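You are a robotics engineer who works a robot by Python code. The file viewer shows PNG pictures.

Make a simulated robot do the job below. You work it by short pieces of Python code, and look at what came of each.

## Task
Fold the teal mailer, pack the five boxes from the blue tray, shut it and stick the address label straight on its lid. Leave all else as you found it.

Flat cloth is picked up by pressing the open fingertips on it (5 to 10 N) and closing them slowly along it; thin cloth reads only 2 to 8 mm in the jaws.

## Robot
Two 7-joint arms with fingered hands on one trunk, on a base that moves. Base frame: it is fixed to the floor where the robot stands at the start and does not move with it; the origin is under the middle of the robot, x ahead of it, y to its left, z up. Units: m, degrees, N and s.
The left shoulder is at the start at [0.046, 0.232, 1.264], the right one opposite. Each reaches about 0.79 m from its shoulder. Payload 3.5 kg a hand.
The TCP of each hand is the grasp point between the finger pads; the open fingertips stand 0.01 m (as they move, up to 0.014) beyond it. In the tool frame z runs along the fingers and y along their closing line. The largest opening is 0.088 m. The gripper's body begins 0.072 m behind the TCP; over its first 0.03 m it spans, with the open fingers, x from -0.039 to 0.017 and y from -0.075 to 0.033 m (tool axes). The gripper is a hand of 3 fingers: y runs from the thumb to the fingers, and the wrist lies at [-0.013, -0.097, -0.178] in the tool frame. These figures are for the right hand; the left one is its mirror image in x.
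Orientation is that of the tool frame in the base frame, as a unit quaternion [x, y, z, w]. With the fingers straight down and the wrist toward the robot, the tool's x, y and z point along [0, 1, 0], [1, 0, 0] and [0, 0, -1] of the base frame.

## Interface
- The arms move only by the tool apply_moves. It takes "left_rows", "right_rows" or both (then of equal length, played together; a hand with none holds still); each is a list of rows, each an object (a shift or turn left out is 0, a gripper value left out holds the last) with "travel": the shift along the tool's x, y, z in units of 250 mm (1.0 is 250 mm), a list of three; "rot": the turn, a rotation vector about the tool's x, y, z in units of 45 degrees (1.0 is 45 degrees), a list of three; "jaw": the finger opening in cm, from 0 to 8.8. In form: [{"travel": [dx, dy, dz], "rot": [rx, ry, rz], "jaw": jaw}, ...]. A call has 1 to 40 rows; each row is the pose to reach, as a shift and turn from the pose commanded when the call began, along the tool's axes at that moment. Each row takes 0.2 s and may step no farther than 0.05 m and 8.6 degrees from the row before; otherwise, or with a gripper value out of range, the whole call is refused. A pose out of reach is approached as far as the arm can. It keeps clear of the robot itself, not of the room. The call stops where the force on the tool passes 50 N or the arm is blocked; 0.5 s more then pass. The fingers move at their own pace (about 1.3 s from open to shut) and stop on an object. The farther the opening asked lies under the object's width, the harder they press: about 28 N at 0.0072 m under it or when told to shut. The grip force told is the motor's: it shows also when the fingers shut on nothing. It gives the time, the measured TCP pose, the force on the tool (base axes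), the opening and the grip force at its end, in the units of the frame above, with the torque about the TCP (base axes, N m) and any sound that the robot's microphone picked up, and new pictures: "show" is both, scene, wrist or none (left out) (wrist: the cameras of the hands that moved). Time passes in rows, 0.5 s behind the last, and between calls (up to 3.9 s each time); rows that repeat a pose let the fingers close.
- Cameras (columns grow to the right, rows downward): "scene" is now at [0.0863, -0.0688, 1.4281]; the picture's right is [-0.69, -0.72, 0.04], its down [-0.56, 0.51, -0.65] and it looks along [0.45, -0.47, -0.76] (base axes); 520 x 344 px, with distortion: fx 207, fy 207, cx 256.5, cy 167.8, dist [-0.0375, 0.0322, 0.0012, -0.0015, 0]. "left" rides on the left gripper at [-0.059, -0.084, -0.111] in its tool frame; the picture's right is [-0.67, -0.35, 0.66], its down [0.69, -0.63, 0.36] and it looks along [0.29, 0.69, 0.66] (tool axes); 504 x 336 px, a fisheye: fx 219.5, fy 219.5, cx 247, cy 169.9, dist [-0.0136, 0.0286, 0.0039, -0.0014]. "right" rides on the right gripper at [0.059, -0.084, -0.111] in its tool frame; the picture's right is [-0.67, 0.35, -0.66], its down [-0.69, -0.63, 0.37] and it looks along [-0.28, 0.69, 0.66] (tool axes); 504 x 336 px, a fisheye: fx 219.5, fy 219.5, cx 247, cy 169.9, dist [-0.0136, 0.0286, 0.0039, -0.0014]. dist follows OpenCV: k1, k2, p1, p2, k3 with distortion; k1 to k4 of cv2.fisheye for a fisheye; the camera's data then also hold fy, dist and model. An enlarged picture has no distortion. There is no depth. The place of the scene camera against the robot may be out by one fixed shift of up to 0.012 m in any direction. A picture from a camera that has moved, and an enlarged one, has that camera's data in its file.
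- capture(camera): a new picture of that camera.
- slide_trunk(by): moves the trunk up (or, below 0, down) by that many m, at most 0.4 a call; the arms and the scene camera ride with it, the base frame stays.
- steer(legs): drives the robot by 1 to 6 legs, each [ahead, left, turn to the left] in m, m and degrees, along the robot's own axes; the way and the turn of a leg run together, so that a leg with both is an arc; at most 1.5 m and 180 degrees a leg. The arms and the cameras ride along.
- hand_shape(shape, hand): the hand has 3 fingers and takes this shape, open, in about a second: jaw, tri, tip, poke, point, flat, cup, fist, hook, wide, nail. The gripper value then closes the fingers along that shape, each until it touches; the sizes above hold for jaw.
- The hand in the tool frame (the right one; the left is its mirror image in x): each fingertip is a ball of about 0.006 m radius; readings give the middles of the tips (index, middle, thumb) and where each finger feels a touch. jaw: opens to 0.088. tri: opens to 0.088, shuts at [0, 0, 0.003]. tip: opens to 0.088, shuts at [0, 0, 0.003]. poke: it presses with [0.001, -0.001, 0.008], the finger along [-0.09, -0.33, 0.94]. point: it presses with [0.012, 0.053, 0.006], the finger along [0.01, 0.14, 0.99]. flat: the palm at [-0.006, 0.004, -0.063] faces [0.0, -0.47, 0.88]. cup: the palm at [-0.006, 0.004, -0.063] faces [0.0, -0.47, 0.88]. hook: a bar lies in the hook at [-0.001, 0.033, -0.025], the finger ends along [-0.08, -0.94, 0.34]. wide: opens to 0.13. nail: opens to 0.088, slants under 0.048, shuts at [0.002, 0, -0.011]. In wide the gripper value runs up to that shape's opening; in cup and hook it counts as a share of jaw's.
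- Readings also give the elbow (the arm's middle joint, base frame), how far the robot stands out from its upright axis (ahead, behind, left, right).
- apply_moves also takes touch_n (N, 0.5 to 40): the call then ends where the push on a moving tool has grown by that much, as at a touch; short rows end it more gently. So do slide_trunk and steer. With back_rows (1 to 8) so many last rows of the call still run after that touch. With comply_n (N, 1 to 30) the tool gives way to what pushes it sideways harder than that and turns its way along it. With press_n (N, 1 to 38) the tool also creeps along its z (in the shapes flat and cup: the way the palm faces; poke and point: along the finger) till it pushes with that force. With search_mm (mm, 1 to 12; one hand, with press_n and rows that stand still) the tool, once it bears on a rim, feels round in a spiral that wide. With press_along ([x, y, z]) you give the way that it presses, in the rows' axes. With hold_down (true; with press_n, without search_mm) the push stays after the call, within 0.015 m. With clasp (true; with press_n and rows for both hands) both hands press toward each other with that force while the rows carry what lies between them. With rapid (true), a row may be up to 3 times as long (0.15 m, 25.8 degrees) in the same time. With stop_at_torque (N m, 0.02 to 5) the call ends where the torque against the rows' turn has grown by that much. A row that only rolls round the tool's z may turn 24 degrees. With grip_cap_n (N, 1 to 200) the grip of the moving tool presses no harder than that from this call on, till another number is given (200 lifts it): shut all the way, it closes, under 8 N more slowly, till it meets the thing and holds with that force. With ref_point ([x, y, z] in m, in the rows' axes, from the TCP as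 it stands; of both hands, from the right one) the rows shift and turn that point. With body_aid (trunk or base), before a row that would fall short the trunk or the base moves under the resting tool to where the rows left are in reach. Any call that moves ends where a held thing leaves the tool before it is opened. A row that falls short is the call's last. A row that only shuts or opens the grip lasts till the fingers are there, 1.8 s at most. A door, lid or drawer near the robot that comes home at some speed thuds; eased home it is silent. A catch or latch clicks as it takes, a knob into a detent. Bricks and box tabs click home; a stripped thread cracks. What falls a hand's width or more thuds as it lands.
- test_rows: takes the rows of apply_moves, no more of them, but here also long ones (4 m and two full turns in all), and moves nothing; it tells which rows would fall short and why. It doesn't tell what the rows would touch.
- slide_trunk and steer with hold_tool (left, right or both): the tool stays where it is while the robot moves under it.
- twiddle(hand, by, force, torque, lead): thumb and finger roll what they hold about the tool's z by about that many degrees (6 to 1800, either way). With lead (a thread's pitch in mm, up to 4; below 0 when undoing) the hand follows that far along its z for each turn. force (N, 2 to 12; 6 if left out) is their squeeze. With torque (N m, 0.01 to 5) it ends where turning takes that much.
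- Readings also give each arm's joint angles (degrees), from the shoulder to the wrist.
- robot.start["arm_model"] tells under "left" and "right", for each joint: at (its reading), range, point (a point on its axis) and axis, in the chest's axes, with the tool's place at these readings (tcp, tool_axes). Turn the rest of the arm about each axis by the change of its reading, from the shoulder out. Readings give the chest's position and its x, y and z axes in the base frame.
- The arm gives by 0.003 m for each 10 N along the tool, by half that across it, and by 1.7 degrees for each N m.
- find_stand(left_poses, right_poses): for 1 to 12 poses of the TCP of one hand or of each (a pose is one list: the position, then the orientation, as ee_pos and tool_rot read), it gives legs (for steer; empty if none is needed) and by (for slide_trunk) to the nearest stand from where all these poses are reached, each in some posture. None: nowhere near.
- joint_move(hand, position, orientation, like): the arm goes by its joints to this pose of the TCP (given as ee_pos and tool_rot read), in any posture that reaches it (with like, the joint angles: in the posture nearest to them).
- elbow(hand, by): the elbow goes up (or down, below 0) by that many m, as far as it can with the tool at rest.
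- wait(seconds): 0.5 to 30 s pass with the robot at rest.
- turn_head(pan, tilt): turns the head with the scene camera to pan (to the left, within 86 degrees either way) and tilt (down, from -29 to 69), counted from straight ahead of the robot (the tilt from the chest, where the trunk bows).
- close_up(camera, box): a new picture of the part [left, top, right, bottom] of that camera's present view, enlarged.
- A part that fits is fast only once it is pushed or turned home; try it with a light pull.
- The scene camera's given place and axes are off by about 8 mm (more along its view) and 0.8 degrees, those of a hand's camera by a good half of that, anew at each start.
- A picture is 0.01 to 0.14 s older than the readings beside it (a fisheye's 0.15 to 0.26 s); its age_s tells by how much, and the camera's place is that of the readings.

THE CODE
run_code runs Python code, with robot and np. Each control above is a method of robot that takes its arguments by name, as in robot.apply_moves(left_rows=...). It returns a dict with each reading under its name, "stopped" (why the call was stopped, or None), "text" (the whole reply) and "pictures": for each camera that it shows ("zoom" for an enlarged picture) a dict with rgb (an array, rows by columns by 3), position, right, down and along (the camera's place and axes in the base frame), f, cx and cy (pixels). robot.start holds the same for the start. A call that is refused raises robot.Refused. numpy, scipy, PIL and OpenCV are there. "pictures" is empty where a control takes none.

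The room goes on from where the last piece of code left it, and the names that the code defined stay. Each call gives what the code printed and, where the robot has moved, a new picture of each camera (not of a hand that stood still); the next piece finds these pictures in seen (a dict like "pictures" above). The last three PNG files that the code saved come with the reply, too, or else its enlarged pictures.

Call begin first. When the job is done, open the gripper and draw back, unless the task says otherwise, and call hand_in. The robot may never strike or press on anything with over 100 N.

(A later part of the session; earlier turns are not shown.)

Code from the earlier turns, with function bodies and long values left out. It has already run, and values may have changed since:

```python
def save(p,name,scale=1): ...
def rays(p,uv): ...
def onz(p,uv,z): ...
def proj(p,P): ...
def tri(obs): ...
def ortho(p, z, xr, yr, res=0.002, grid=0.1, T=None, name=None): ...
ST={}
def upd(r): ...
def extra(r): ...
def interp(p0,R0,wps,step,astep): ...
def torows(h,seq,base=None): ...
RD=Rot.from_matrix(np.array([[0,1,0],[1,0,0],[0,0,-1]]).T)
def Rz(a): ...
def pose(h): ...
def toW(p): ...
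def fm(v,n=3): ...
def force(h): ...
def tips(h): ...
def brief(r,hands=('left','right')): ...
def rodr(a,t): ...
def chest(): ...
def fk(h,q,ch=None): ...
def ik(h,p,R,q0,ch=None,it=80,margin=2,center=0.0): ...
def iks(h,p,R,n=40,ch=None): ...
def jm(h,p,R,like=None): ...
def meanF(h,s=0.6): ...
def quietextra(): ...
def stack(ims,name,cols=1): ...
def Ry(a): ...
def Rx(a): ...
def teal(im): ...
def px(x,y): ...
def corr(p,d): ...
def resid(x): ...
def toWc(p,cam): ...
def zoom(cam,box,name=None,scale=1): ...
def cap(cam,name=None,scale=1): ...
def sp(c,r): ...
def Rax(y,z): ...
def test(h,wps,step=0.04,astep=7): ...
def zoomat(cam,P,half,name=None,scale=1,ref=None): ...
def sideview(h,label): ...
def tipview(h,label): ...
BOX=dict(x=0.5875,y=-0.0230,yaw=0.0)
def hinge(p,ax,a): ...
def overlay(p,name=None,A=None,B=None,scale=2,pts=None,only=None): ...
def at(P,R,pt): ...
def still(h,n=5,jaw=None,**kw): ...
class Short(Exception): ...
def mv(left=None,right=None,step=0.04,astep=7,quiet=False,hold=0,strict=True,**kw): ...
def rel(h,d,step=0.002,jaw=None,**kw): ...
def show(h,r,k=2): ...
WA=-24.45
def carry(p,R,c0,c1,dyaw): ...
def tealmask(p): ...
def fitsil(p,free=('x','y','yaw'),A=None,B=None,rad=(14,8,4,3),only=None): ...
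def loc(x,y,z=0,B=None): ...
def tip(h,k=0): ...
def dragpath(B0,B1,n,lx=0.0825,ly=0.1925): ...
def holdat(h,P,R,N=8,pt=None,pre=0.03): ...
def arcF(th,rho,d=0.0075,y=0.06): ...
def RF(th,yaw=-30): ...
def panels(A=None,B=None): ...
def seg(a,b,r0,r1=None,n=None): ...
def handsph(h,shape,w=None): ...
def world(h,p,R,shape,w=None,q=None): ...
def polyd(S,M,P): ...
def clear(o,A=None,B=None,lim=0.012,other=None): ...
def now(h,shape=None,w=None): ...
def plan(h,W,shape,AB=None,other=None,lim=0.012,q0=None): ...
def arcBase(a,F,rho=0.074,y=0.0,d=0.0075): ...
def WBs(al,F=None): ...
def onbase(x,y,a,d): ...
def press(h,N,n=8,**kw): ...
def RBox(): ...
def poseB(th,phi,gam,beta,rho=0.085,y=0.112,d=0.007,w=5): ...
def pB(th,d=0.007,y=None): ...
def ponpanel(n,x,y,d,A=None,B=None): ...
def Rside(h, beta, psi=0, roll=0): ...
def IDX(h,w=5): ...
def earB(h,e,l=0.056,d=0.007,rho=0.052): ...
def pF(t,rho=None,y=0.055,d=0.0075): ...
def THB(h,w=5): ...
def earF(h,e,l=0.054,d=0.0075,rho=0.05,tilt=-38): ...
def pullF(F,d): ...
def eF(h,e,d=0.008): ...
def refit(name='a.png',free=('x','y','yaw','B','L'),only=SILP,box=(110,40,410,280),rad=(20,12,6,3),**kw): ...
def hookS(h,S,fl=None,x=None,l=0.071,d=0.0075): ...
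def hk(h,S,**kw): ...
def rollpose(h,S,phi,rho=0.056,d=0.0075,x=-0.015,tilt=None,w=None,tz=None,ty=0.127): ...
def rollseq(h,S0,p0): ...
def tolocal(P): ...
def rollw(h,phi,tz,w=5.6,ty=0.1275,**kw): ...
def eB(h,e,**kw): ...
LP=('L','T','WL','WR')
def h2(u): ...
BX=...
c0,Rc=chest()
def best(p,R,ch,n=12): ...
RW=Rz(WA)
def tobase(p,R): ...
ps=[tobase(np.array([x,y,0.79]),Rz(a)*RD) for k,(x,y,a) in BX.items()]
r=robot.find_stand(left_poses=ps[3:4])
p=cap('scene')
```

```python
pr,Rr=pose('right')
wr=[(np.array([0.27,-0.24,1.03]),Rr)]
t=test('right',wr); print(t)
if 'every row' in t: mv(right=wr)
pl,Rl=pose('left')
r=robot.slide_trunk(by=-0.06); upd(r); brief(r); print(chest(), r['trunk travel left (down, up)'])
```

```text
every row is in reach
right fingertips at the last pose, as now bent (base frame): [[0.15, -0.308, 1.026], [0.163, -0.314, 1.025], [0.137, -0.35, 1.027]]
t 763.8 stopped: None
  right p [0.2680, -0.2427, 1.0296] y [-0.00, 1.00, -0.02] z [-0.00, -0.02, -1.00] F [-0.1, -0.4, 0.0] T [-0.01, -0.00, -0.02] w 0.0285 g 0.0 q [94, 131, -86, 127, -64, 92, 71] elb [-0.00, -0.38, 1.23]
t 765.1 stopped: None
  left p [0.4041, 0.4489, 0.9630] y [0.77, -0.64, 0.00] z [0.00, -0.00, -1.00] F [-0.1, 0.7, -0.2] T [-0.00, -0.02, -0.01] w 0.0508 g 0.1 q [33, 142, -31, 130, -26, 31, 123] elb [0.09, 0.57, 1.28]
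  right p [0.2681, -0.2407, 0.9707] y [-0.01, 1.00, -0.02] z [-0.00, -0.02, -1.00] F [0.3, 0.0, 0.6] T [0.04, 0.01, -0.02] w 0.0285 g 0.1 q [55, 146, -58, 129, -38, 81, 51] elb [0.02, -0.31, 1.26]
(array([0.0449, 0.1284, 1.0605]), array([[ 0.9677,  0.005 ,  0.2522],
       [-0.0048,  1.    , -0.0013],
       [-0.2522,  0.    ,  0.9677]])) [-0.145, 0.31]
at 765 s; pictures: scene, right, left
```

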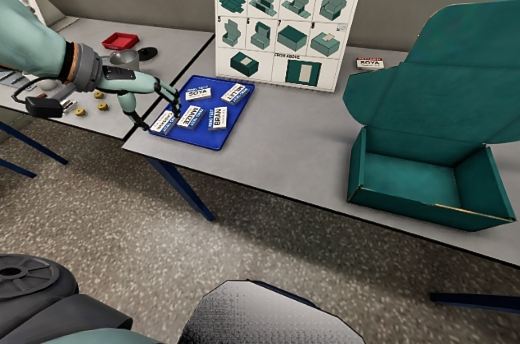

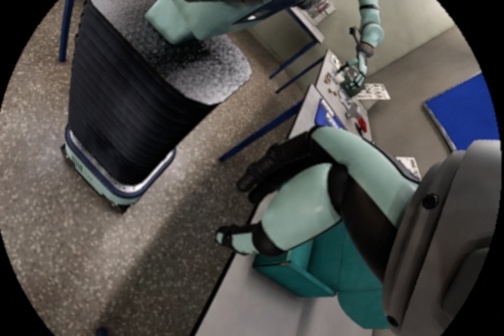

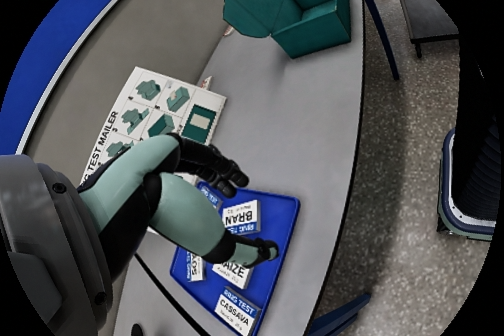

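```python
c0,Rc=chest()
for dx,dy in [(0.08,0.12),(0.08,0.2),(0.10,0.16)]:
    ch=(c0+np.array([dx,dy,0]),Rc)
    out=[]
    for k,(x,y,a) in BX.items():
        b=best([x,y,0.79],Rz(a)*RD,ch)
        out.append((k[:3],None if b is None else (round(b[0]),b[1].round().astype(int).tolist(),b[2].round(2).tolist())))
    print(dx,dy); [print('   ',o) for o in out]
for dx,dy in [(0.0,-0.15),(0.0,-0.25)]:
    ch=(c0+np.array([dx,dy,0]),Rc)
    print(dx,dy)
    for a in (-90,):
      for yy in (-0.047,0.047):
        for zz in (0.012,0.15):
            b=best(loc(0.01,yy,zz),Rz(a)*RD,ch)
            print('    ',(a,yy,zz,None if b is None else (round(b[0]),b[1].round().astype(int).tolist(),b[2].round(2).tolist())))
```

```text
0.08 0.12
    ('BRA', (37, [37, 42, -8, 107, 103, -104, 2], [0.32, 0.67, 0.85]))
    ('MAI', (48, [45, 71, -30, 96, -98, 88, 88], [0.32, 0.75, 0.97]))
    ('CAS', (47, [56, 92, -59, 97, -68, 75, 69], [0.28, 0.77, 1.07]))
    ('MIL', (43, [94, 46, -94, 45, -62, 90, 54], [0.47, 0.59, 1.05]))
    ('SOY', (43, [55, 63, -40, 101, 67, -99, 105], [0.36, 0.71, 0.96]))
0.08 0.2
    ('BRA', (35, [43, 35, -17, 109, 94, -102, 11], [0.35, 0.71, 0.85]))
    ('MAI', (42, [50, 63, -35, 102, -105, 85, 102], [0.35, 0.8, 0.95]))
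    ('CAS', (39, [37, 74, -26, 105, -97, 86, 89], [0.29, 0.84, 0.97]))
    ('MIL', (44, [99, 38, -101, 46, -53, 81, 62], [0.48, 0.63, 1.06]))
    ('SOY', (41, [75, 61, -67, 103, 73, -99, 123], [0.41, 0.76, 1.01]))
0.1 0.16
    ('BRA', (9, [38, 4, 14, 113, 152, 155, 67], [0.34, 0.53, 0.78]))
    ('MAI', (40, [43, 69, -30, 104, -101, 85, 97], [0.33, 0.78, 0.96]))
    ('CAS', (39, [29, 79, -20, 105, -93, 87, 83], [0.28, 0.81, 0.99]))
    ('MIL', (55, [79, 43, -55, 57, -100, 98, 68], [0.48, 0.64, 0.99]))
    ('SOY', (37, [40, 15, 5, 107, 37, -126, 76], [0.36, 0.58, 0.8]))
0.0 -0.15
     (-90, -0.047, 0.012, (40, [111, 28, -107, 78, -52, 34, 126], [0.41, 0.21, 1.1]))
     (-90, -0.047, 0.15, (43, [98, 31, -62, 81, 121, -77, -1], [0.41, 0.24, 1.06]))
     (-90, 0.047, 0.012, (52, [80, 42, -65, 90, 112, -66, -15], [0.38, 0.33, 0.98]))
     (-90, 0.047, 0.15, (43, [82, 39, -42, 92, 121, -96, 4], [0.39, 0.31, 1.0]))
0.0 -0.25
     (-90, -0.047, 0.012, (49, [81, 44, -68, 90, 115, -64, -18], [0.38, 0.23, 0.99]))
     (-90, -0.047, 0.15, (46, [84, 42, -46, 92, -112, 92, 126], [0.39, 0.22, 1.01]))
     (-90, 0.047, 0.012, (50, [53, 35, -23, 94, 110, -106, -11], [0.31, 0.24, 0.88]))
     (-90, 0.047, 0.15, (46, [78, 56, -42, 98, -104, 93, 118], [0.35, 0.29, 1.02]))
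at 765 s; pictures: none, as the robot has not moved
```

```python
def basew():
    x,y,hd=ST['robot x, y, heading']
    p=Rz(-WA).apply([x,y,0]); return np.array([p[0],p[1],hd-WA])
def drive(X,Y,**kw):
    b=basew(); d=Rz(-b[2]).apply([X-b[0],Y-b[1],0])
    r=robot.steer(legs=[[float(d[0]),float(d[1]),float(-b[2]) if abs(b[2])>0.7 else 0.0]],**kw); upd(r)
    print('drive',r['stopped'],basew().round(4),r.get('heard'))
    return r
print(basew())
r=drive(0.08,0.26); brief(r)
wl=[(np.array([0.575,0.475,0.90]),Rz(-66)*RD,7.5)]
print(test('left',wl))
```

```text
[-0.0019  0.1278 -0.35  ]
drive None [ 0.0788  0.2653 -0.15  ] None
t 767.1 stopped: None
  left p [0.4841, 0.5860, 0.9611] y [0.77, -0.64, 0.01] z [0.00, -0.01, -1.00] F [-0.6, 0.7, -0.4] T [0.02, 0.01, 0.02] w 0.0508 g 0.0 q [33, 142, -31, 130, -26, 31, 123] elb [0.17, 0.71, 1.28]
  right p [0.3508, -0.1037, 0.9696] y [-0.01, 1.00, -0.02] z [-0.01, -0.02, -1.00] F [-0.4, -0.6, 0.2] T [-0.00, 0.01, -0.02] w 0.0285 g 0.0 q [54, 146, -58, 129, -38, 81, 51] elb [0.10, -0.18, 1.26]
every row is in reach
left fingertips at the last pose, as now bent (base frame): [[0.715, 0.164, 0.897], [0.729, 0.163, 0.897], [0.721, 0.226, 0.897]]
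at 767 s; pictures: scene, right, left
```

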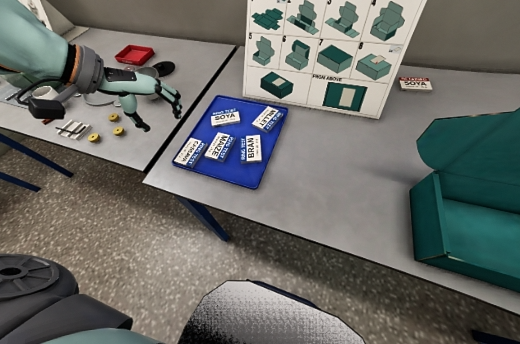

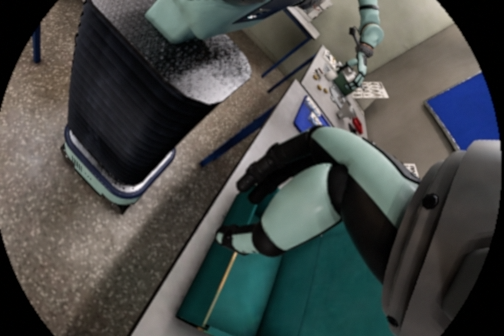

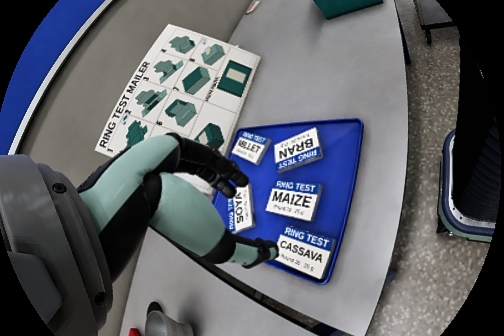

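```python
zA=zoom('left',[220,110,370,290],'za.png',2)
zS=zoom('scene',[165,92,295,195],'zs.png',2)
r=mv(left=wl); robot.wait(seconds=0.5)
zB=zoom('left',[200,130,400,330],'zb.png',2)
```

```text
t 769.0 stopped: None
  left p [0.5752, 0.4751, 0.8999] y [0.40, -0.91, 0.00] z [0.00, 0.00, -1.00] F [-0.4, -0.4, -0.1] T [-0.03, -0.01, -0.02] w 0.0755 g 0.1 q [-35, 143, 35, 106, -26, 34, 109] elb [0.33, 0.69, 1.23]
at 770 s; pictures: scene, left, za.png, zs.png, zb.png
```

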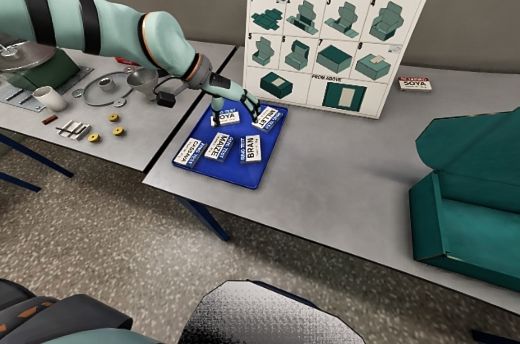

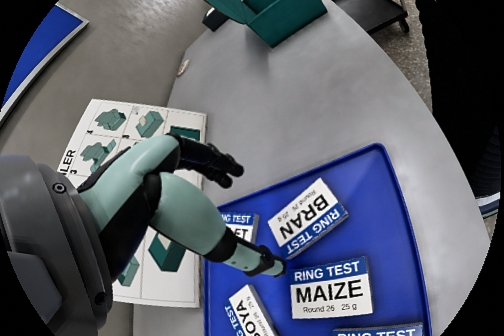

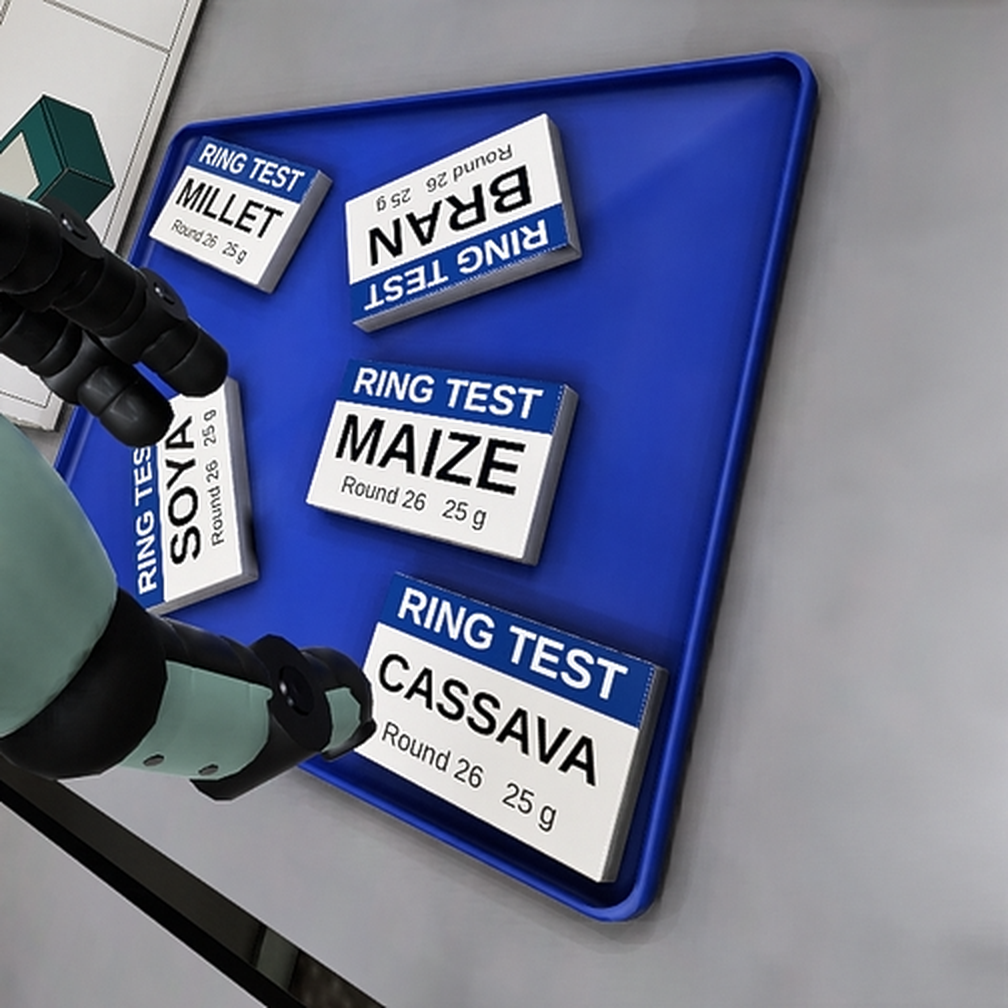

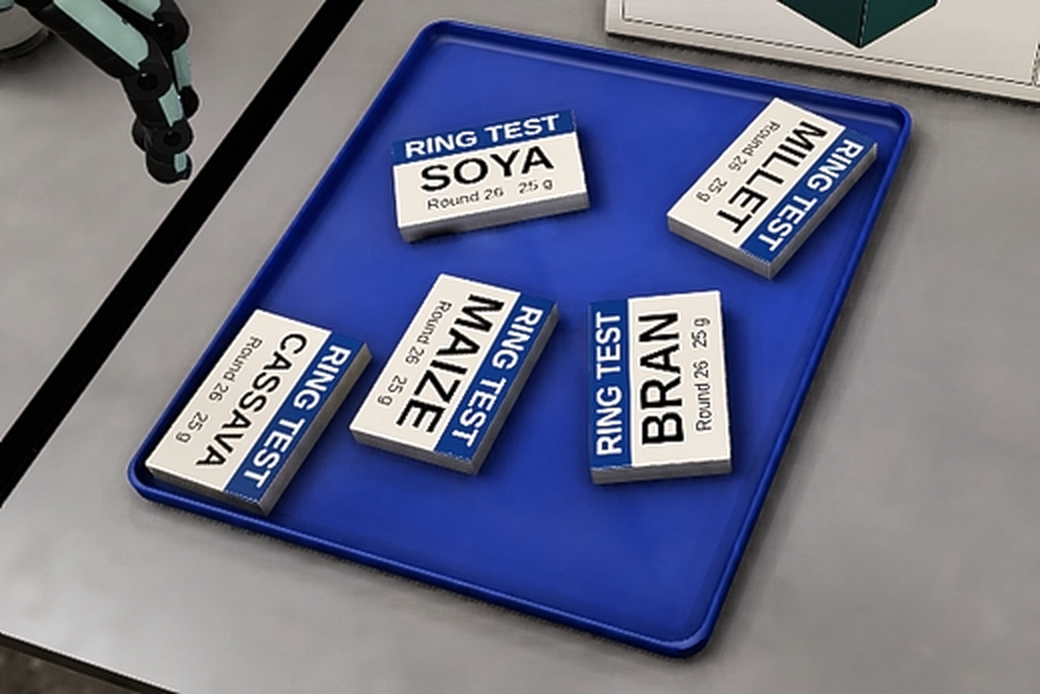

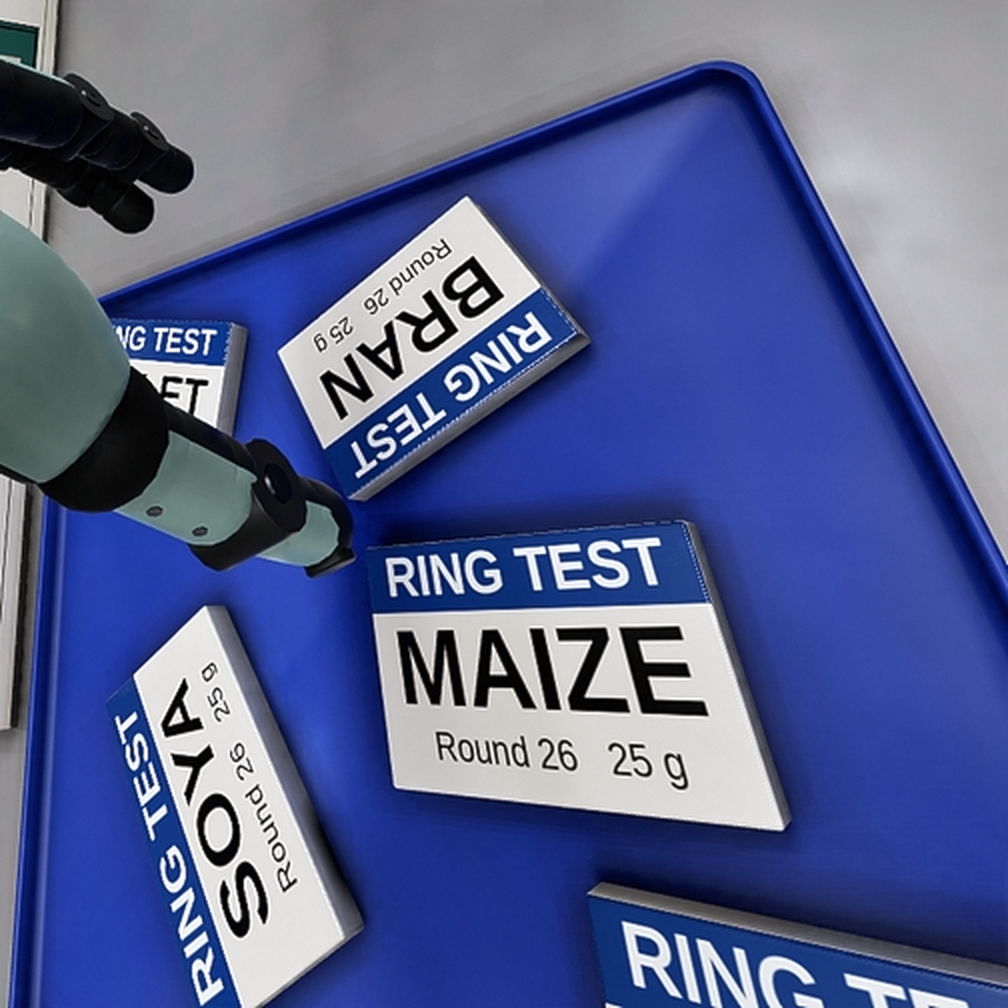

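```python
prs=[('bran nr',(547,114),(468,197),(731,459)),('bran fr',(344,204),(277,351),(720,291)),('bran nl',(568,246),(578,333),(591,469)),('bran fl',(354,322),(348,497),(588,304)),
('bran nl bot',(581,257),(590,344),(594,484)),
('mai nl',(524,562),(783,830),(349,432)),('mai fl',(306,503),(394,787),(441,274)),('mai nr',(565,384),(682,521),(472,461)),('mai fr',(349,361),(367,548),(557,301)),('mai nr bot',(578,393),(692,523),(474,475)),
('cas fr',(397,572),(588,895),(369,343)),('soya nr',(222,380),(204,606),(587,192)),('soya nl',(243,574),(346,938),(397,228)),('soya nl bot',(257,579),(362,928),(405,243)),
('mil nr',(318,170),(231,322),(770,263))]
for n,a,b,c in prs:
    P,res=tri([(zA,h2(a)),(zB,h2(b))]); P3,res3=tri([(zA,h2(a)),(zB,h2(b)),(zS,h2(c))])
    print(n,P.round(4),res,P3.round(4),res3)
for n,a,c in [('cas nr',(656,666),(259,503)),('cas nl',(599,881),(146,464)),('mil nl',(260,289),(667,214)),('mil fl',(149,236),(775,98)),('mil fr',(204,137),(877,141))]:
    print(n,tri([(zA,h2(a)),(zS,h2(c))]))
```

```text
bran nr [0.5564 0.4117 0.7888] [0.0004, 0.0004] [0.5555 0.414  0.7935] [0.0018, 0.0007, 0.0023]
bran fr [0.6373 0.4449 0.7893] [0.0001, 0.0001] [0.635  0.4466 0.7934] [0.0011, 0.0006, 0.0016]
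bran nl [0.5358 0.4631 0.7888] [0.0001, 0.0001] [0.5351 0.4646 0.7937] [0.0019, 0.0005, 0.0023]
bran fl [0.6146 0.496  0.7896] [0.0006, 0.0006] [0.612  0.4972 0.7946] [0.0016, 0.0, 0.0016]
bran nl bot [0.5353 0.4638 0.7801] [0.0007, 0.0007] [0.535  0.4648 0.7838] [0.0018, 0.0006, 0.0019]
mai nl [0.5252 0.5676 0.788 ] [0.0006, 0.0006] [0.5249 0.5674 0.7913] [0.0017, 0.0001, 0.0016]
mai fl [0.611  0.5667 0.7905] [0.0004, 0.0004] [0.6107 0.5666 0.7926] [0.0014, 0.0004, 0.0019]
mai nr [0.5249 0.5113 0.79  ] [0.0006, 0.0006] [0.5249 0.5117 0.7935] [0.002, 0.0005, 0.0023]
mai fr [0.6106 0.5112 0.7899] [0.0002, 0.0002] [0.6103 0.5115 0.7925] [0.0013, 0.0012, 0.0024]
mai nr bot [0.5246 0.5113 0.7812] [0.0007, 0.0007] [0.524  0.5119 0.7855] [0.0018, 0.0003, 0.0017]
cas fr [0.5657 0.5814 0.7916] [0.0009, 0.0009] [0.5673 0.5811 0.7914] [0.002, 0.0013, 0.0027]
soya nr [0.6846 0.5233 0.7795] [0.0002, 0.0002] [0.6762 0.5248 0.7894] [0.0017, 0.0011, 0.0017]
soya nl [0.6297 0.5976 0.7915] [0.0006, 0.0006] [0.6296 0.5975 0.793 ] [0.0015, 0.0003, 0.0018]
soya nl bot [0.6306 0.5979 0.7823] [0.0007, 0.0007] [0.6315 0.5979 0.7821] [0.0012, 0.0005, 0.0012]
mil nr [0.6574 0.4286 0.7895] [0.0001, 0.0001] [0.6542 0.4309 0.7945] [0.0013, 0.0005, 0.0018]
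cas nr (array([0.4818, 0.5849, 0.7935]), [0.0024, 0.0024])
cas nl (array([0.4846, 0.6398, 0.7933]), [0.0023, 0.0023])
mil nl (array([0.671 , 0.4844, 0.7908]), [0.0025, 0.0025])
mil fl (array([0.7516, 0.4611, 0.7935]), [0.0012, 0.0012])
mil fr (array([0.7367, 0.4081, 0.7936]), [0.0014, 0.0014])
at 770 s; pictures: none, as the robot has not moved
```

```python
BX={'BRAN':(0.5852,0.4547,-67.5),'MAIZE':(0.5679,0.5392,-90),'CASSAVA':(0.526,0.6105,-92.5),'MILLET':(0.7037,0.446,-105.5),'SOYA':(0.675,0.573,29.5)}
r=robot.elbow(hand='left',by=-0.10); upd(r); brief(r,('left',))
x,y,a=BX['BRAN']; R=Rz(a)*RD
r=mv(left=[(np.array([x,y,0.86]),R,7.0),(np.array([x,y,0.812]),R,7.0)],step=0.02,hold=2)
print(tips('left'))
zoomat('left',np.array([x,y,0.79]),70,'a.png',2)
zoomat('scene',np.array([x,y,0.79]),30,'b.png',2);
```

```text
t 770.8 stopped: None
  left p [0.5774, 0.4754, 0.8986] y [0.40, -0.91, -0.00] z [0.00, 0.00, -1.00] F [0.1, -0.0, 0.9] T [-0.03, 0.02, -0.02] w 0.0755 g 0.0 q [-62, 133, 72, 106, -63, 46, 130] elb [0.32, 0.73, 1.16]
   >> left hand out of reach, approached as far as the arm can: row 1
t 772.6 stopped: None
  left p [0.5836, 0.4536, 0.8124] y [0.38, -0.92, 0.00] z [0.00, -0.00, -1.00] F [0.0, -0.3, 0.4] T [-0.00, -0.02, 0.02] w 0.0681 g 0.2 q [-64, 145, 57, 101, -43, 27, 118] elb [0.36, 0.69, 1.16]
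   >> left_mean force: [0.28, 0.16, 0.21]
   >> right_mean force: [-0.42, 0.11, 0.29]
[[0.5943 0.4144 0.8079]
 [0.6074 0.4189 0.8102]
 [0.5672 0.4918 0.8104]]
at 773 s; pictures: scene, left, a.png, b.png
```

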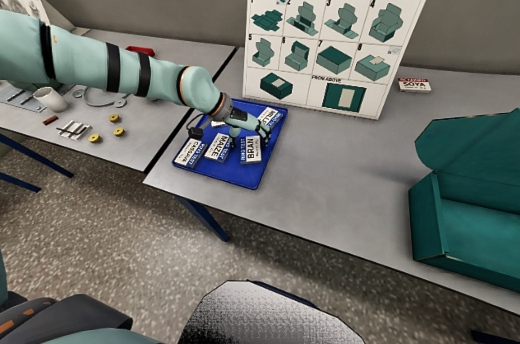

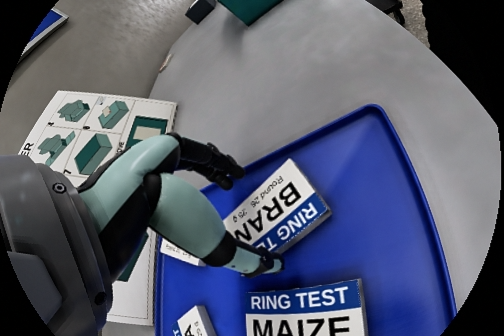

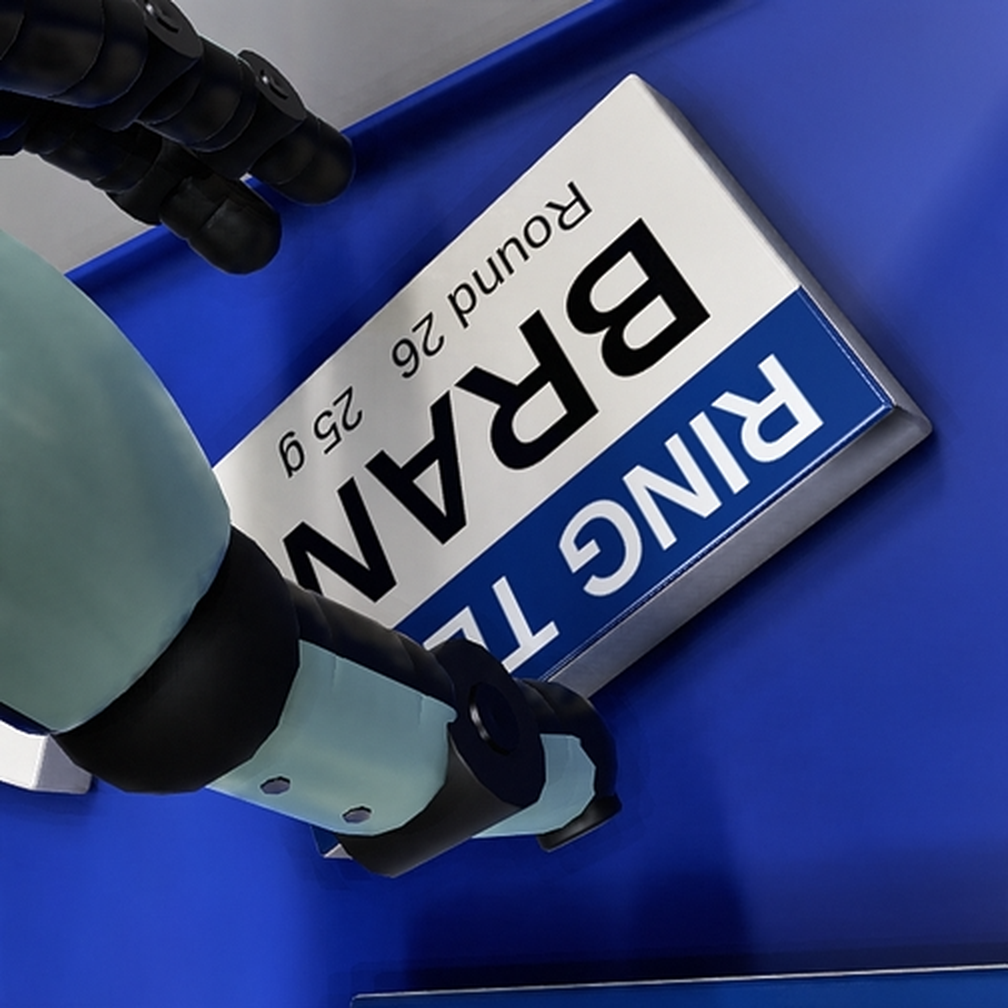

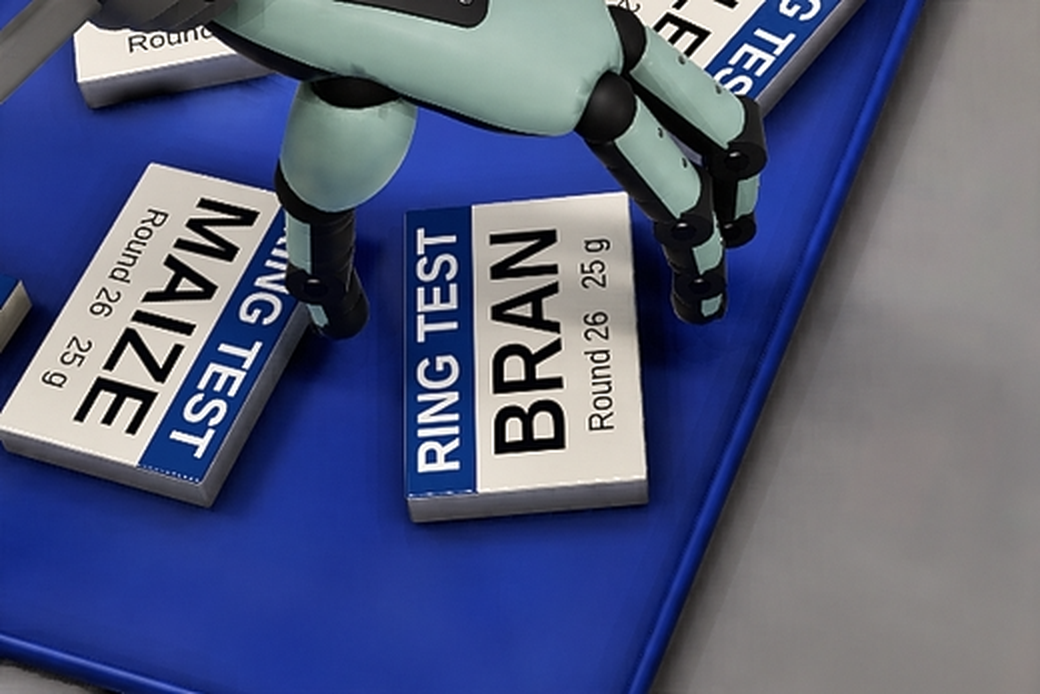

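```python
r=mv(left=[(np.array([x,y,0.786]),R,7.0)],step=0.002,touch_n=2.5,strict=False)
print(tips('left'), r.get('left_touch'))
```

```text
t 775.5 stopped: stopped in row 12 (left hand): the force on the tool changed by as much as was asked; the commanded pose now lies on the row's line, as far along as the tool got
  left p [0.5856, 0.4544, 0.7933] y [0.38, -0.92, 0.00] z [0.00, -0.00, -1.00] F [-0.4, 0.7, -0.2] T [0.00, -0.03, 0.00] w 0.0679 g 0.1 q [-67, 146, 57, 100, -40, 25, 116] elb [0.37, 0.69, 1.14]
   >> stopped in row 12 (left hand): the force on the tool changed by as much as was asked; the commanded pose now lies on the row's line, as far along as the tool got
[[0.5963 0.4153 0.7888]
 [0.6094 0.4197 0.7911]
 [0.5693 0.4926 0.7913]] None
at 776 s; pictures: scene, left
```

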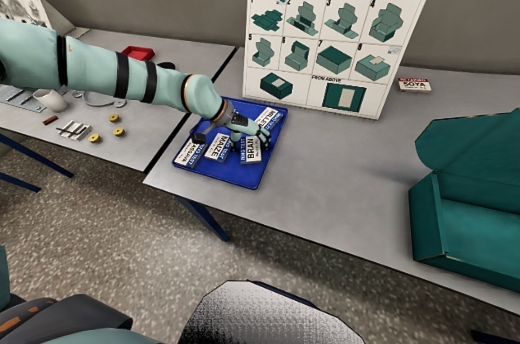

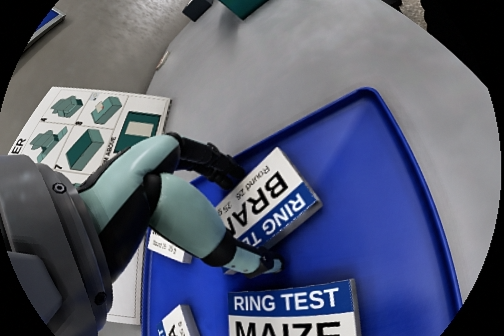

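```python
p,_=pose('left')
r=mv(left=[(p,R,6.2)],hold=3); print(tips('left'))
r=mv(left=[(np.array([x,y,0.787]),R,6.2)],step=0.001,touch_n=3,strict=False)
print(tips('left'), r.get('left_touch'))
```

```text
t 776.6 stopped: None
  left p [0.5844, 0.4553, 0.7947] y [0.38, -0.92, 0.00] z [0.00, -0.00, -1.00] F [0.5, 0.4, 0.0] T [-0.04, -0.02, 0.00] w 0.0635 g 0.0 q [-67, 146, 57, 100, -40, 25, 116] elb [0.37, 0.69, 1.15]
   >> left_mean force: [0.04, 0.29, 0.38]
   >> right_mean force: [-0.18, 0.05, -0.36]
[[0.594  0.4189 0.7904]
 [0.608  0.4251 0.7921]
 [0.5699 0.4899 0.792 ]]
t 777.3 stopped: None
  left p [0.5838, 0.4550, 0.7934] y [0.38, -0.92, 0.00] z [0.00, -0.00, -1.00] F [0.8, 0.1, -0.5] T [-0.01, 0.00, 0.01] w 0.0635 g 0.0 q [-67, 146, 57, 100, -40, 25, 116] elb [0.37, 0.69, 1.15]
   >> left hand out of reach, approached as far as the arm can: row 3 (row 3: joint 1, 2 at its end (1 is at the shoulder); short by 0.003 m and 0.0 degrees)
[[0.5934 0.4186 0.7891]
 [0.6074 0.4248 0.7908]
 [0.5693 0.4896 0.7907]] None
at 777 s; pictures: scene, left
```

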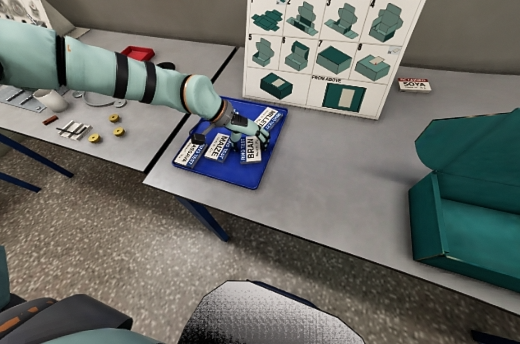

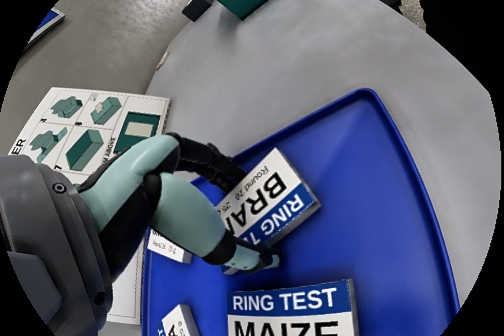

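```python
p,_=pose('left')
r=mv(left=[(np.array([x,y,0.83]),R,6.4),(np.array([0.56,0.48,0.96]),R,6.4)],step=0.03)
q0=np.array(ST['left_joint angles'])
s=iks('left',np.array([0.56,0.48,0.96]),R,n=40)
for m,q,e in s[::max(1,len(s)//10)]: print(round(m),q.round(),e.round(2))
print(robot.start['arm_model']['left'])
```

```text
t 779.2 stopped: None
  left p [0.5593, 0.4806, 0.9607] y [0.38, -0.92, -0.00] z [0.00, 0.00, -1.00] F [-0.7, 0.6, -0.1] T [-0.00, -0.02, 0.00] w 0.0652 g 0.1 q [-35, 132, 50, 108, -49, 50, 122] elb [0.30, 0.72, 1.21]
30 [  56.   67.  -13.  114.  129. -102.   17.] [0.35 0.75 1.  ]
30 [  56.   68.  -14.  114.  129. -102.   17.] [0.35 0.75 1.  ]
30 [  58.   72.  -18.  114. -108.   95.  136.] [0.35 0.76 1.02]
29 [ 67.  82. -34. 115. -95.  81. 138.] [0.33 0.77 1.07]
28 [116.  92. -96. 116. -70.  56. 135.] [0.31 0.76 1.17]
28 [115.  92. -95. 116. -71.  57. 135.] [0.32 0.76 1.17]
15 [ 145.   -7.  132.  115.  -43. -124.  -93.] [0.4  0.33 1.21]
11 [-41. 131.  58. 107. 153. -52. -28.] [0.3  0.73 1.2 ]
10 [138. -13. 123. 116.  46. 140.  -9.] [0.41 0.32 1.17]
9 [ 135.  -14.  120.  116.  -21. -145.  -77.] [0.41 0.31 1.16]
3 [-17. 144.  23. 109. -19.  43. 103.] [0.3  0.68 1.26]
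2 [-16. 145.  22. 109. -18.  43. 102.] [0.3  0.68 1.26]
2 [-16. 145.  22. 109. -17.  43. 101.] [0.3  0.68 1.26]
{'at': [115.9, 25.52, -86.72, 90.5, -131.34, 93.36, -115.24], 'range': [[-66.0, 170.0], [-23.0, 147.0], [-147.0, 147.0], [2.0, 144.0], [-164.0, 164.0], [-164.0, 164.0], [-172.0, 172.0]], 'point': [[0.039, 0.1754, 0.0008], [0.0568, 0.2344, 0.028], [0.1372, 0.2355, 0.0693], [0.3278, 0.2097, 0.1603], [0.3624, 0.1203, 0.1566], [0.3814, -0.0698, 0.1207], [0.4169, -0.07, 0.0787]], 'axis': [[0.0001, -0.9559, -0.2937], [-0.4376, -0.2641, 0.8595], [-0.8897, -0.0116, -0.4564], [0.4443, 0.2085, -0.8713], [-0.0975, 0.978, 0.1843], [0.2761, 0.3719, 0.8863], [-0.6449, 0.0024, 0.7642]], 'slides': [False, False, False, False, False, False, False], 'tcp': [0.4879, -0.0831, -0.0515], 'tool_axes': [[0.0002, 1.0, -0.0031], [0.9985, 0.0, 0.0551], [0.0551, -0.0031, -0.9985]]}
at 779 s; pictures: scene, left
```

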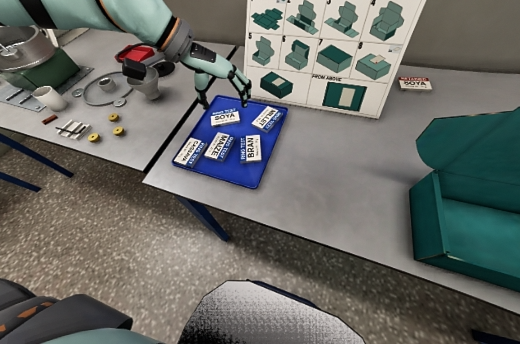

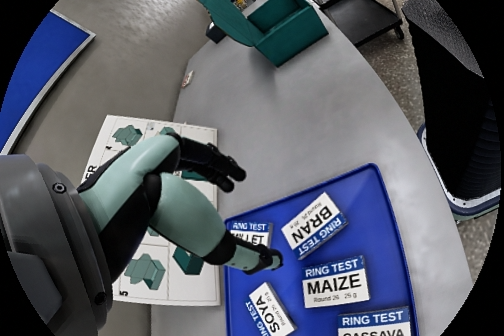

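```python
q0=np.array(ST['left_joint angles'])
pT=np.array([0.54,0.48,1.0])
res=ik('left',pT,R,np.array([100,90,-80,116,-72,58,135.]))
print(res)
q1=np.array(res[0]) if isinstance(res,tuple) else res
for t in np.linspace(0,1,9):
    o=fk('left',q0+(q1-q0)*t); print(round(t,2),[np.round(v,3) if isinstance(v,np.ndarray) and v.ndim==1 else '' for v in o])
```

```text
(array([107.1851,  95.211 , -77.6036, 118.4971, -74.2127,  66.6095, 137.4812]), np.float64(0.00011665479627398731))
0.0 [array([0.559, 0.485, 0.962]), '', '', '']
0.12 [array([0.56 , 0.532, 0.986]), '', '', '']
0.25 [array([0.556, 0.568, 1.001]), '', '', '']
0.38 [array([0.552, 0.586, 1.007]), '', '', '']
0.5 [array([0.549, 0.586, 1.005]), '', '', '']
0.62 [array([0.549, 0.57 , 1.   ]), '', '', '']
0.75 [array([0.549, 0.541, 0.997]), '', '', '']
0.88 [array([0.546, 0.509, 0.997]), '', '', '']
1.0 [array([0.54, 0.48, 1.  ]), '', '', '']
at 779 s; pictures: none, as the robot has not moved
```

```python
r=jm('left',pT,R,list(map(float,q1)))
r=mv(left=[(np.array([x,y,0.86]),R,6.4),(np.array([x,y,0.805]),R,6.4)],step=0.03)
r=mv(left=[(np.array([x,y,0.786]),R,6.4)],step=0.0012,touch_n=3,strict=False)
print(tips('left'), r.get('left_touch'))
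```

```text
t 782.7 stopped: None
  left p [0.5401, 0.4792, 1.0002] y [0.38, -0.92, 0.00] z [-0.00, -0.00, -1.00] F [0.2, 0.8, 0.7] T [0.02, -0.06, 0.00] w 0.0652 g 0.1 q [102, 95, -72, 118, -75, 68, 137] elb [0.30, 0.77, 1.16]
t 784.6 stopped: None
  left p [0.5849, 0.4575, 0.8044] y [0.38, -0.92, 0.00] z [0.00, 0.00, -1.00] F [-0.4, 0.5, 0.4] T [0.03, -0.01, 0.00] w 0.0652 g 0.1 q [84, 78, -83, 110, -86, 41, 142] elb [0.36, 0.74, 1.08]
t 787.6 stopped: stopped in row 12 (left hand): the force on the tool changed by as much as was asked; the commanded pose now lies on the row's line, as far along as the tool got
  left p [0.5865, 0.4538, 0.7944] y [0.38, -0.92, 0.00] z [0.00, 0.00, -1.00] F [0.1, 0.9, 1.0] T [0.00, -0.05, 0.00] w 0.0651 g 0.0 q [83, 77, -84, 109, -87, 40, 143] elb [0.37, 0.74, 1.08]
   >> left_touch: [-, [0.0068, 0.0379, 0.0107], -]
   >> stopped in row 12 (left hand): the force on the tool changed by as much as was asked; the commanded pose now lies on the row's line, as far along as the tool got
[[0.5964 0.4162 0.7902]
 [0.6093 0.4225 0.7907]
 [0.5715 0.4894 0.7915]] [None, [0.0068, 0.0379, 0.0107], None]
at 788 s; pictures: scene, left
```

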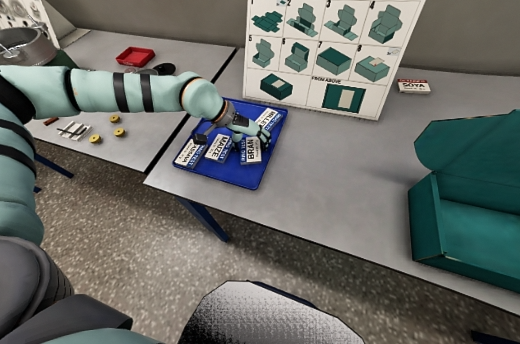

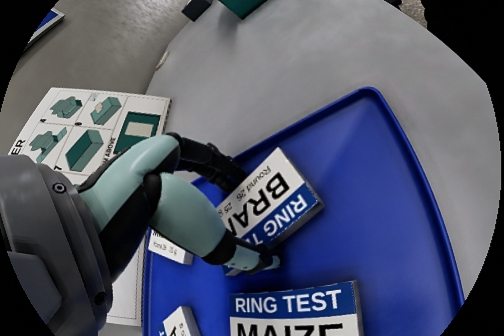

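```python
r=still('left',6,jaw=4.5,grip_cap_n=8); print(r.get('left_touch')); print(tips('left'))
r=rel('left',[0,0,0.03],step=0.006); print(r.get('left_touch'))
zoomat('left',pose('left')[0],70,'a.png',2)
zoomat('scene',pose('left')[0],30,'b.png',2);
```

```text
t 789.7 stopped: None
  left p [0.5865, 0.4535, 0.7944] y [0.38, -0.92, 0.00] z [0.00, 0.00, -1.00] F [0.4, -0.1, 1.2] T [-0.01, -0.00, -0.02] w 0.0502 g 8.0 q [83, 77, -84, 109, -87, 40, 143] elb [0.37, 0.74, 1.08]
   >> left_mean force: [-0.01, -0.26, 1.63]
   >> left_touch: [[-0.005, 0.0265, 0.0031], [0.0074, 0.0285, 0.0048], [0.0004, -0.0282, 0.003]]
   >> right_mean force: [-0.16, 0.03, -0.08]
[[-0.005, 0.0265, 0.0031], [0.0074, 0.0285, 0.0048], [0.0004, -0.0282, 0.003]]
[[0.5939 0.423  0.7916]
 [0.6078 0.4286 0.7917]
 [0.5744 0.4832 0.7916]]
t 791.1 stopped: None
  left p [0.5868, 0.4548, 0.8237] y [0.38, -0.92, -0.00] z [-0.00, 0.00, -1.00] F [0.9, -0.3, -0.9] T [-0.00, -0.04, 0.00] w 0.0501 g 7.8 q [86, 79, -82, 111, -86, 44, 142] elb [0.37, 0.74, 1.09]
   >> left_touch: [[-0.0045, 0.027, 0.0032], [0.0092, 0.0271, 0.003], [0.0003, -0.0282, 0.0029]]
[[-0.0045, 0.027, 0.0032], [0.0092, 0.0271, 0.003], [0.0003, -0.0282, 0.0029]]
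at 791 s; pictures: scene, left, a.png, b.png
```

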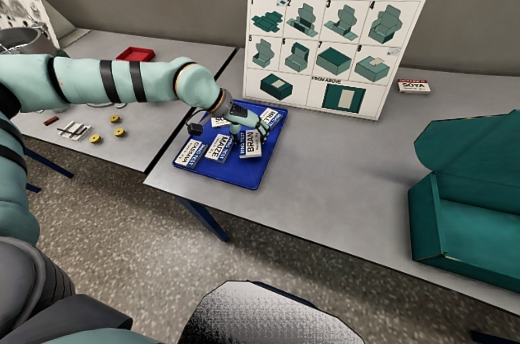

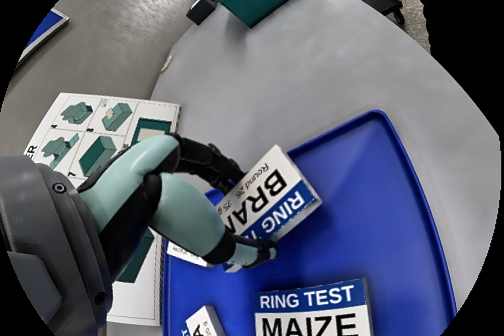

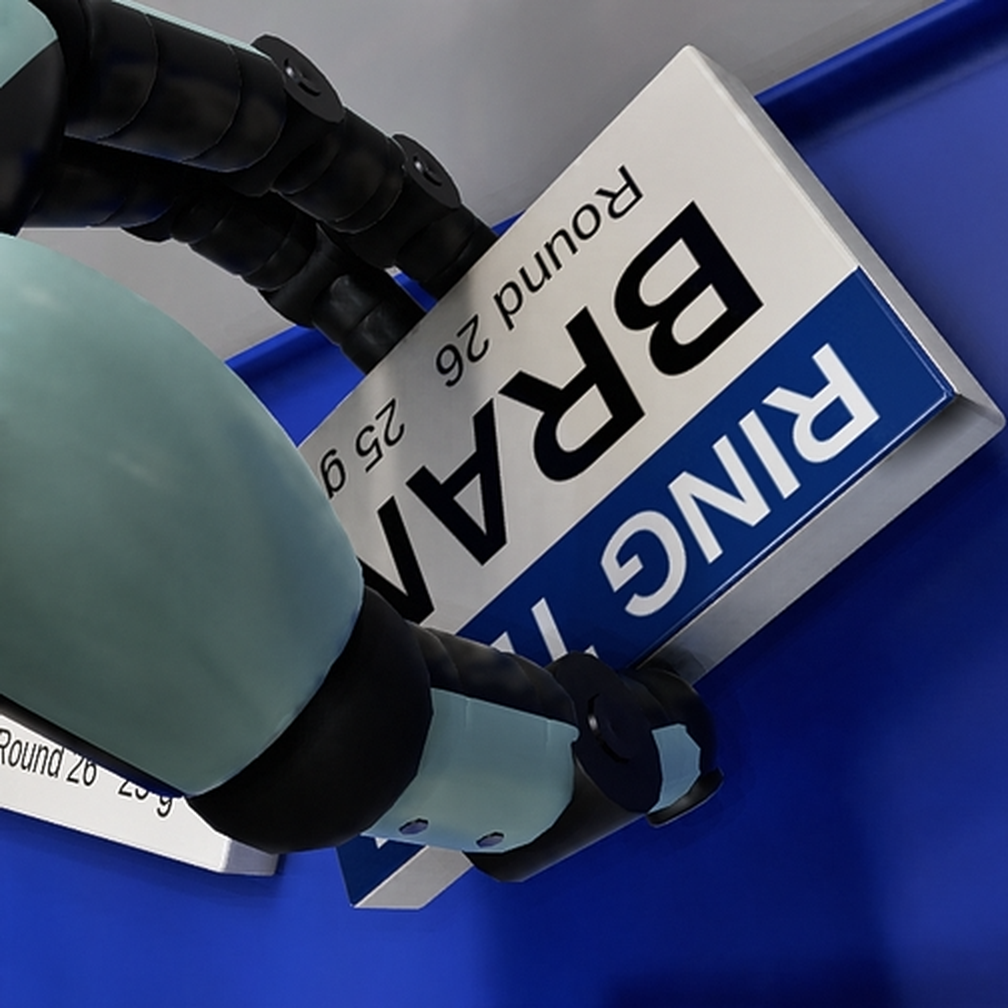

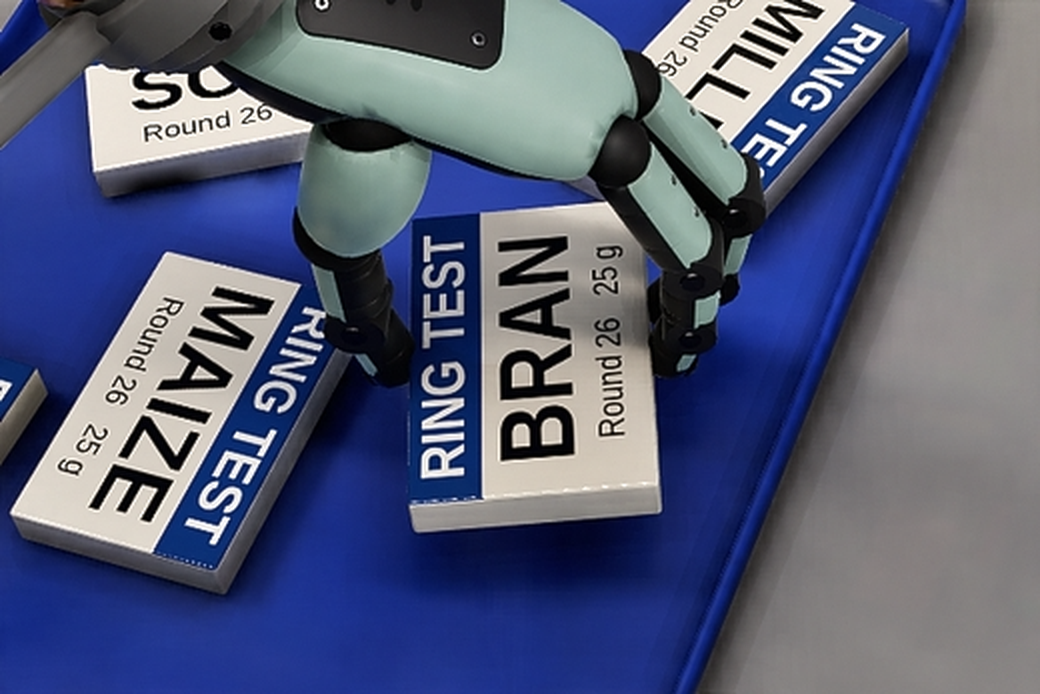

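```python
RP=Rz(-90+BOX['yaw'])*RD
r=mv(left=[(np.array([x,y,0.90]),R),(np.array([0.56,0.42,0.93]),RP)],step=0.03)
r=drive(0.01,-0.07); brief(r); print(chest())
p=refit('a.png',free=('x','y','yaw','B'),only=LP+('F',)) if False else None
pp=cap('scene'); overlay(pp,'a.png')
plan('left',[(loc(0,0.033,0.15),RP,6.2),(loc(0,0.033,0.013),RP,6.2),(loc(0,-0.045,0.013),RP,6.2)],'jaw',lim=0.03)
```

```text
t 792.7 stopped: None
  left p [0.5584, 0.4186, 0.9290] y [0.04, -1.00, 0.01] z [0.01, -0.01, -1.00] F [-0.2, -0.5, 0.1] T [0.01, 0.02, 0.03] w 0.0501 g 7.9 q [95, 79, -74, 111, -75, 66, 120] elb [0.37, 0.73, 1.12]
   >> left_touch: [[-0.0055, 0.0266, 0.0025], [0.0088, 0.027, 0.0027], [-0.0003, -0.0281, 0.0029]]
drive None [ 0.0097 -0.0586 -0.15  ] None
t 795.0 stopped: None
  left p [0.4907, 0.0979, 0.9268] y [0.04, -1.00, 0.01] z [0.00, -0.01, -1.00] F [0.1, 0.0, 0.3] T [0.02, -0.01, 0.00] w 0.0501 g 7.5 q [95, 79, -74, 111, -75, 66, 120] elb [0.31, 0.41, 1.13]
  right p [0.2844, -0.4260, 0.9704] y [-0.01, 1.00, -0.02] z [-0.01, -0.02, -1.00] F [0.0, -0.5, -0.5] T [-0.03, -0.03, 0.00] w 0.0285 g 0.0 q [54, 146, -58, 130, -38, 80, 52] elb [0.03, -0.51, 1.27]
   >> left_touch: [[-0.0056, 0.0275, 0.0019], [0.0083, 0.0269, 0.0026], [0.0002, -0.0278, 0.0029]]
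(array([ 0.0587, -0.0583,  1.0632]), array([[ 0.9685,  0.0019,  0.2489],
       [-0.0023,  1.    ,  0.0015],
       [-0.2489, -0.002 ,  0.9685]]))
0 [0.511, -0.026, 0.930] e0.000 [103, 57, -77, 102, -83, 62, 138] elb [0.38, 0.32, 1.12] 
1 [0.511, -0.026, 0.793] e0.000 [90, 51, -83, 99, -91, 48, 138] elb [0.39, 0.32, 1.04] middle/base:2 thumb/base:2 index/base:3 middle/table:4 thumb/table:4 index/table:5 wrist/IL:19 wrist/RL:19 wrist/SL:20 cam/RL:25 cam/SL:25 wrist/BL:26 cam/IL:27 wrist/WL:28
2 [0.515, -0.104, 0.793] e0.000 [93, 38, -84, 91, -94, 48, 146] elb [0.41, 0.25, 1.04] middle/base:2 thumb/base:2 index/base:3 middle/table:4 thumb/table:4 index/table:5 middle/IR:8 middle/BR:13 middle/SR:15 middle/FR:19 index/IR:19 index/FR:24 index/SR:26 index/BR:26 middle/RR:26 wrist/L:28 cam/F:30 index/RR:30
at 795 s; pictures: scene, right, left, a.png
```

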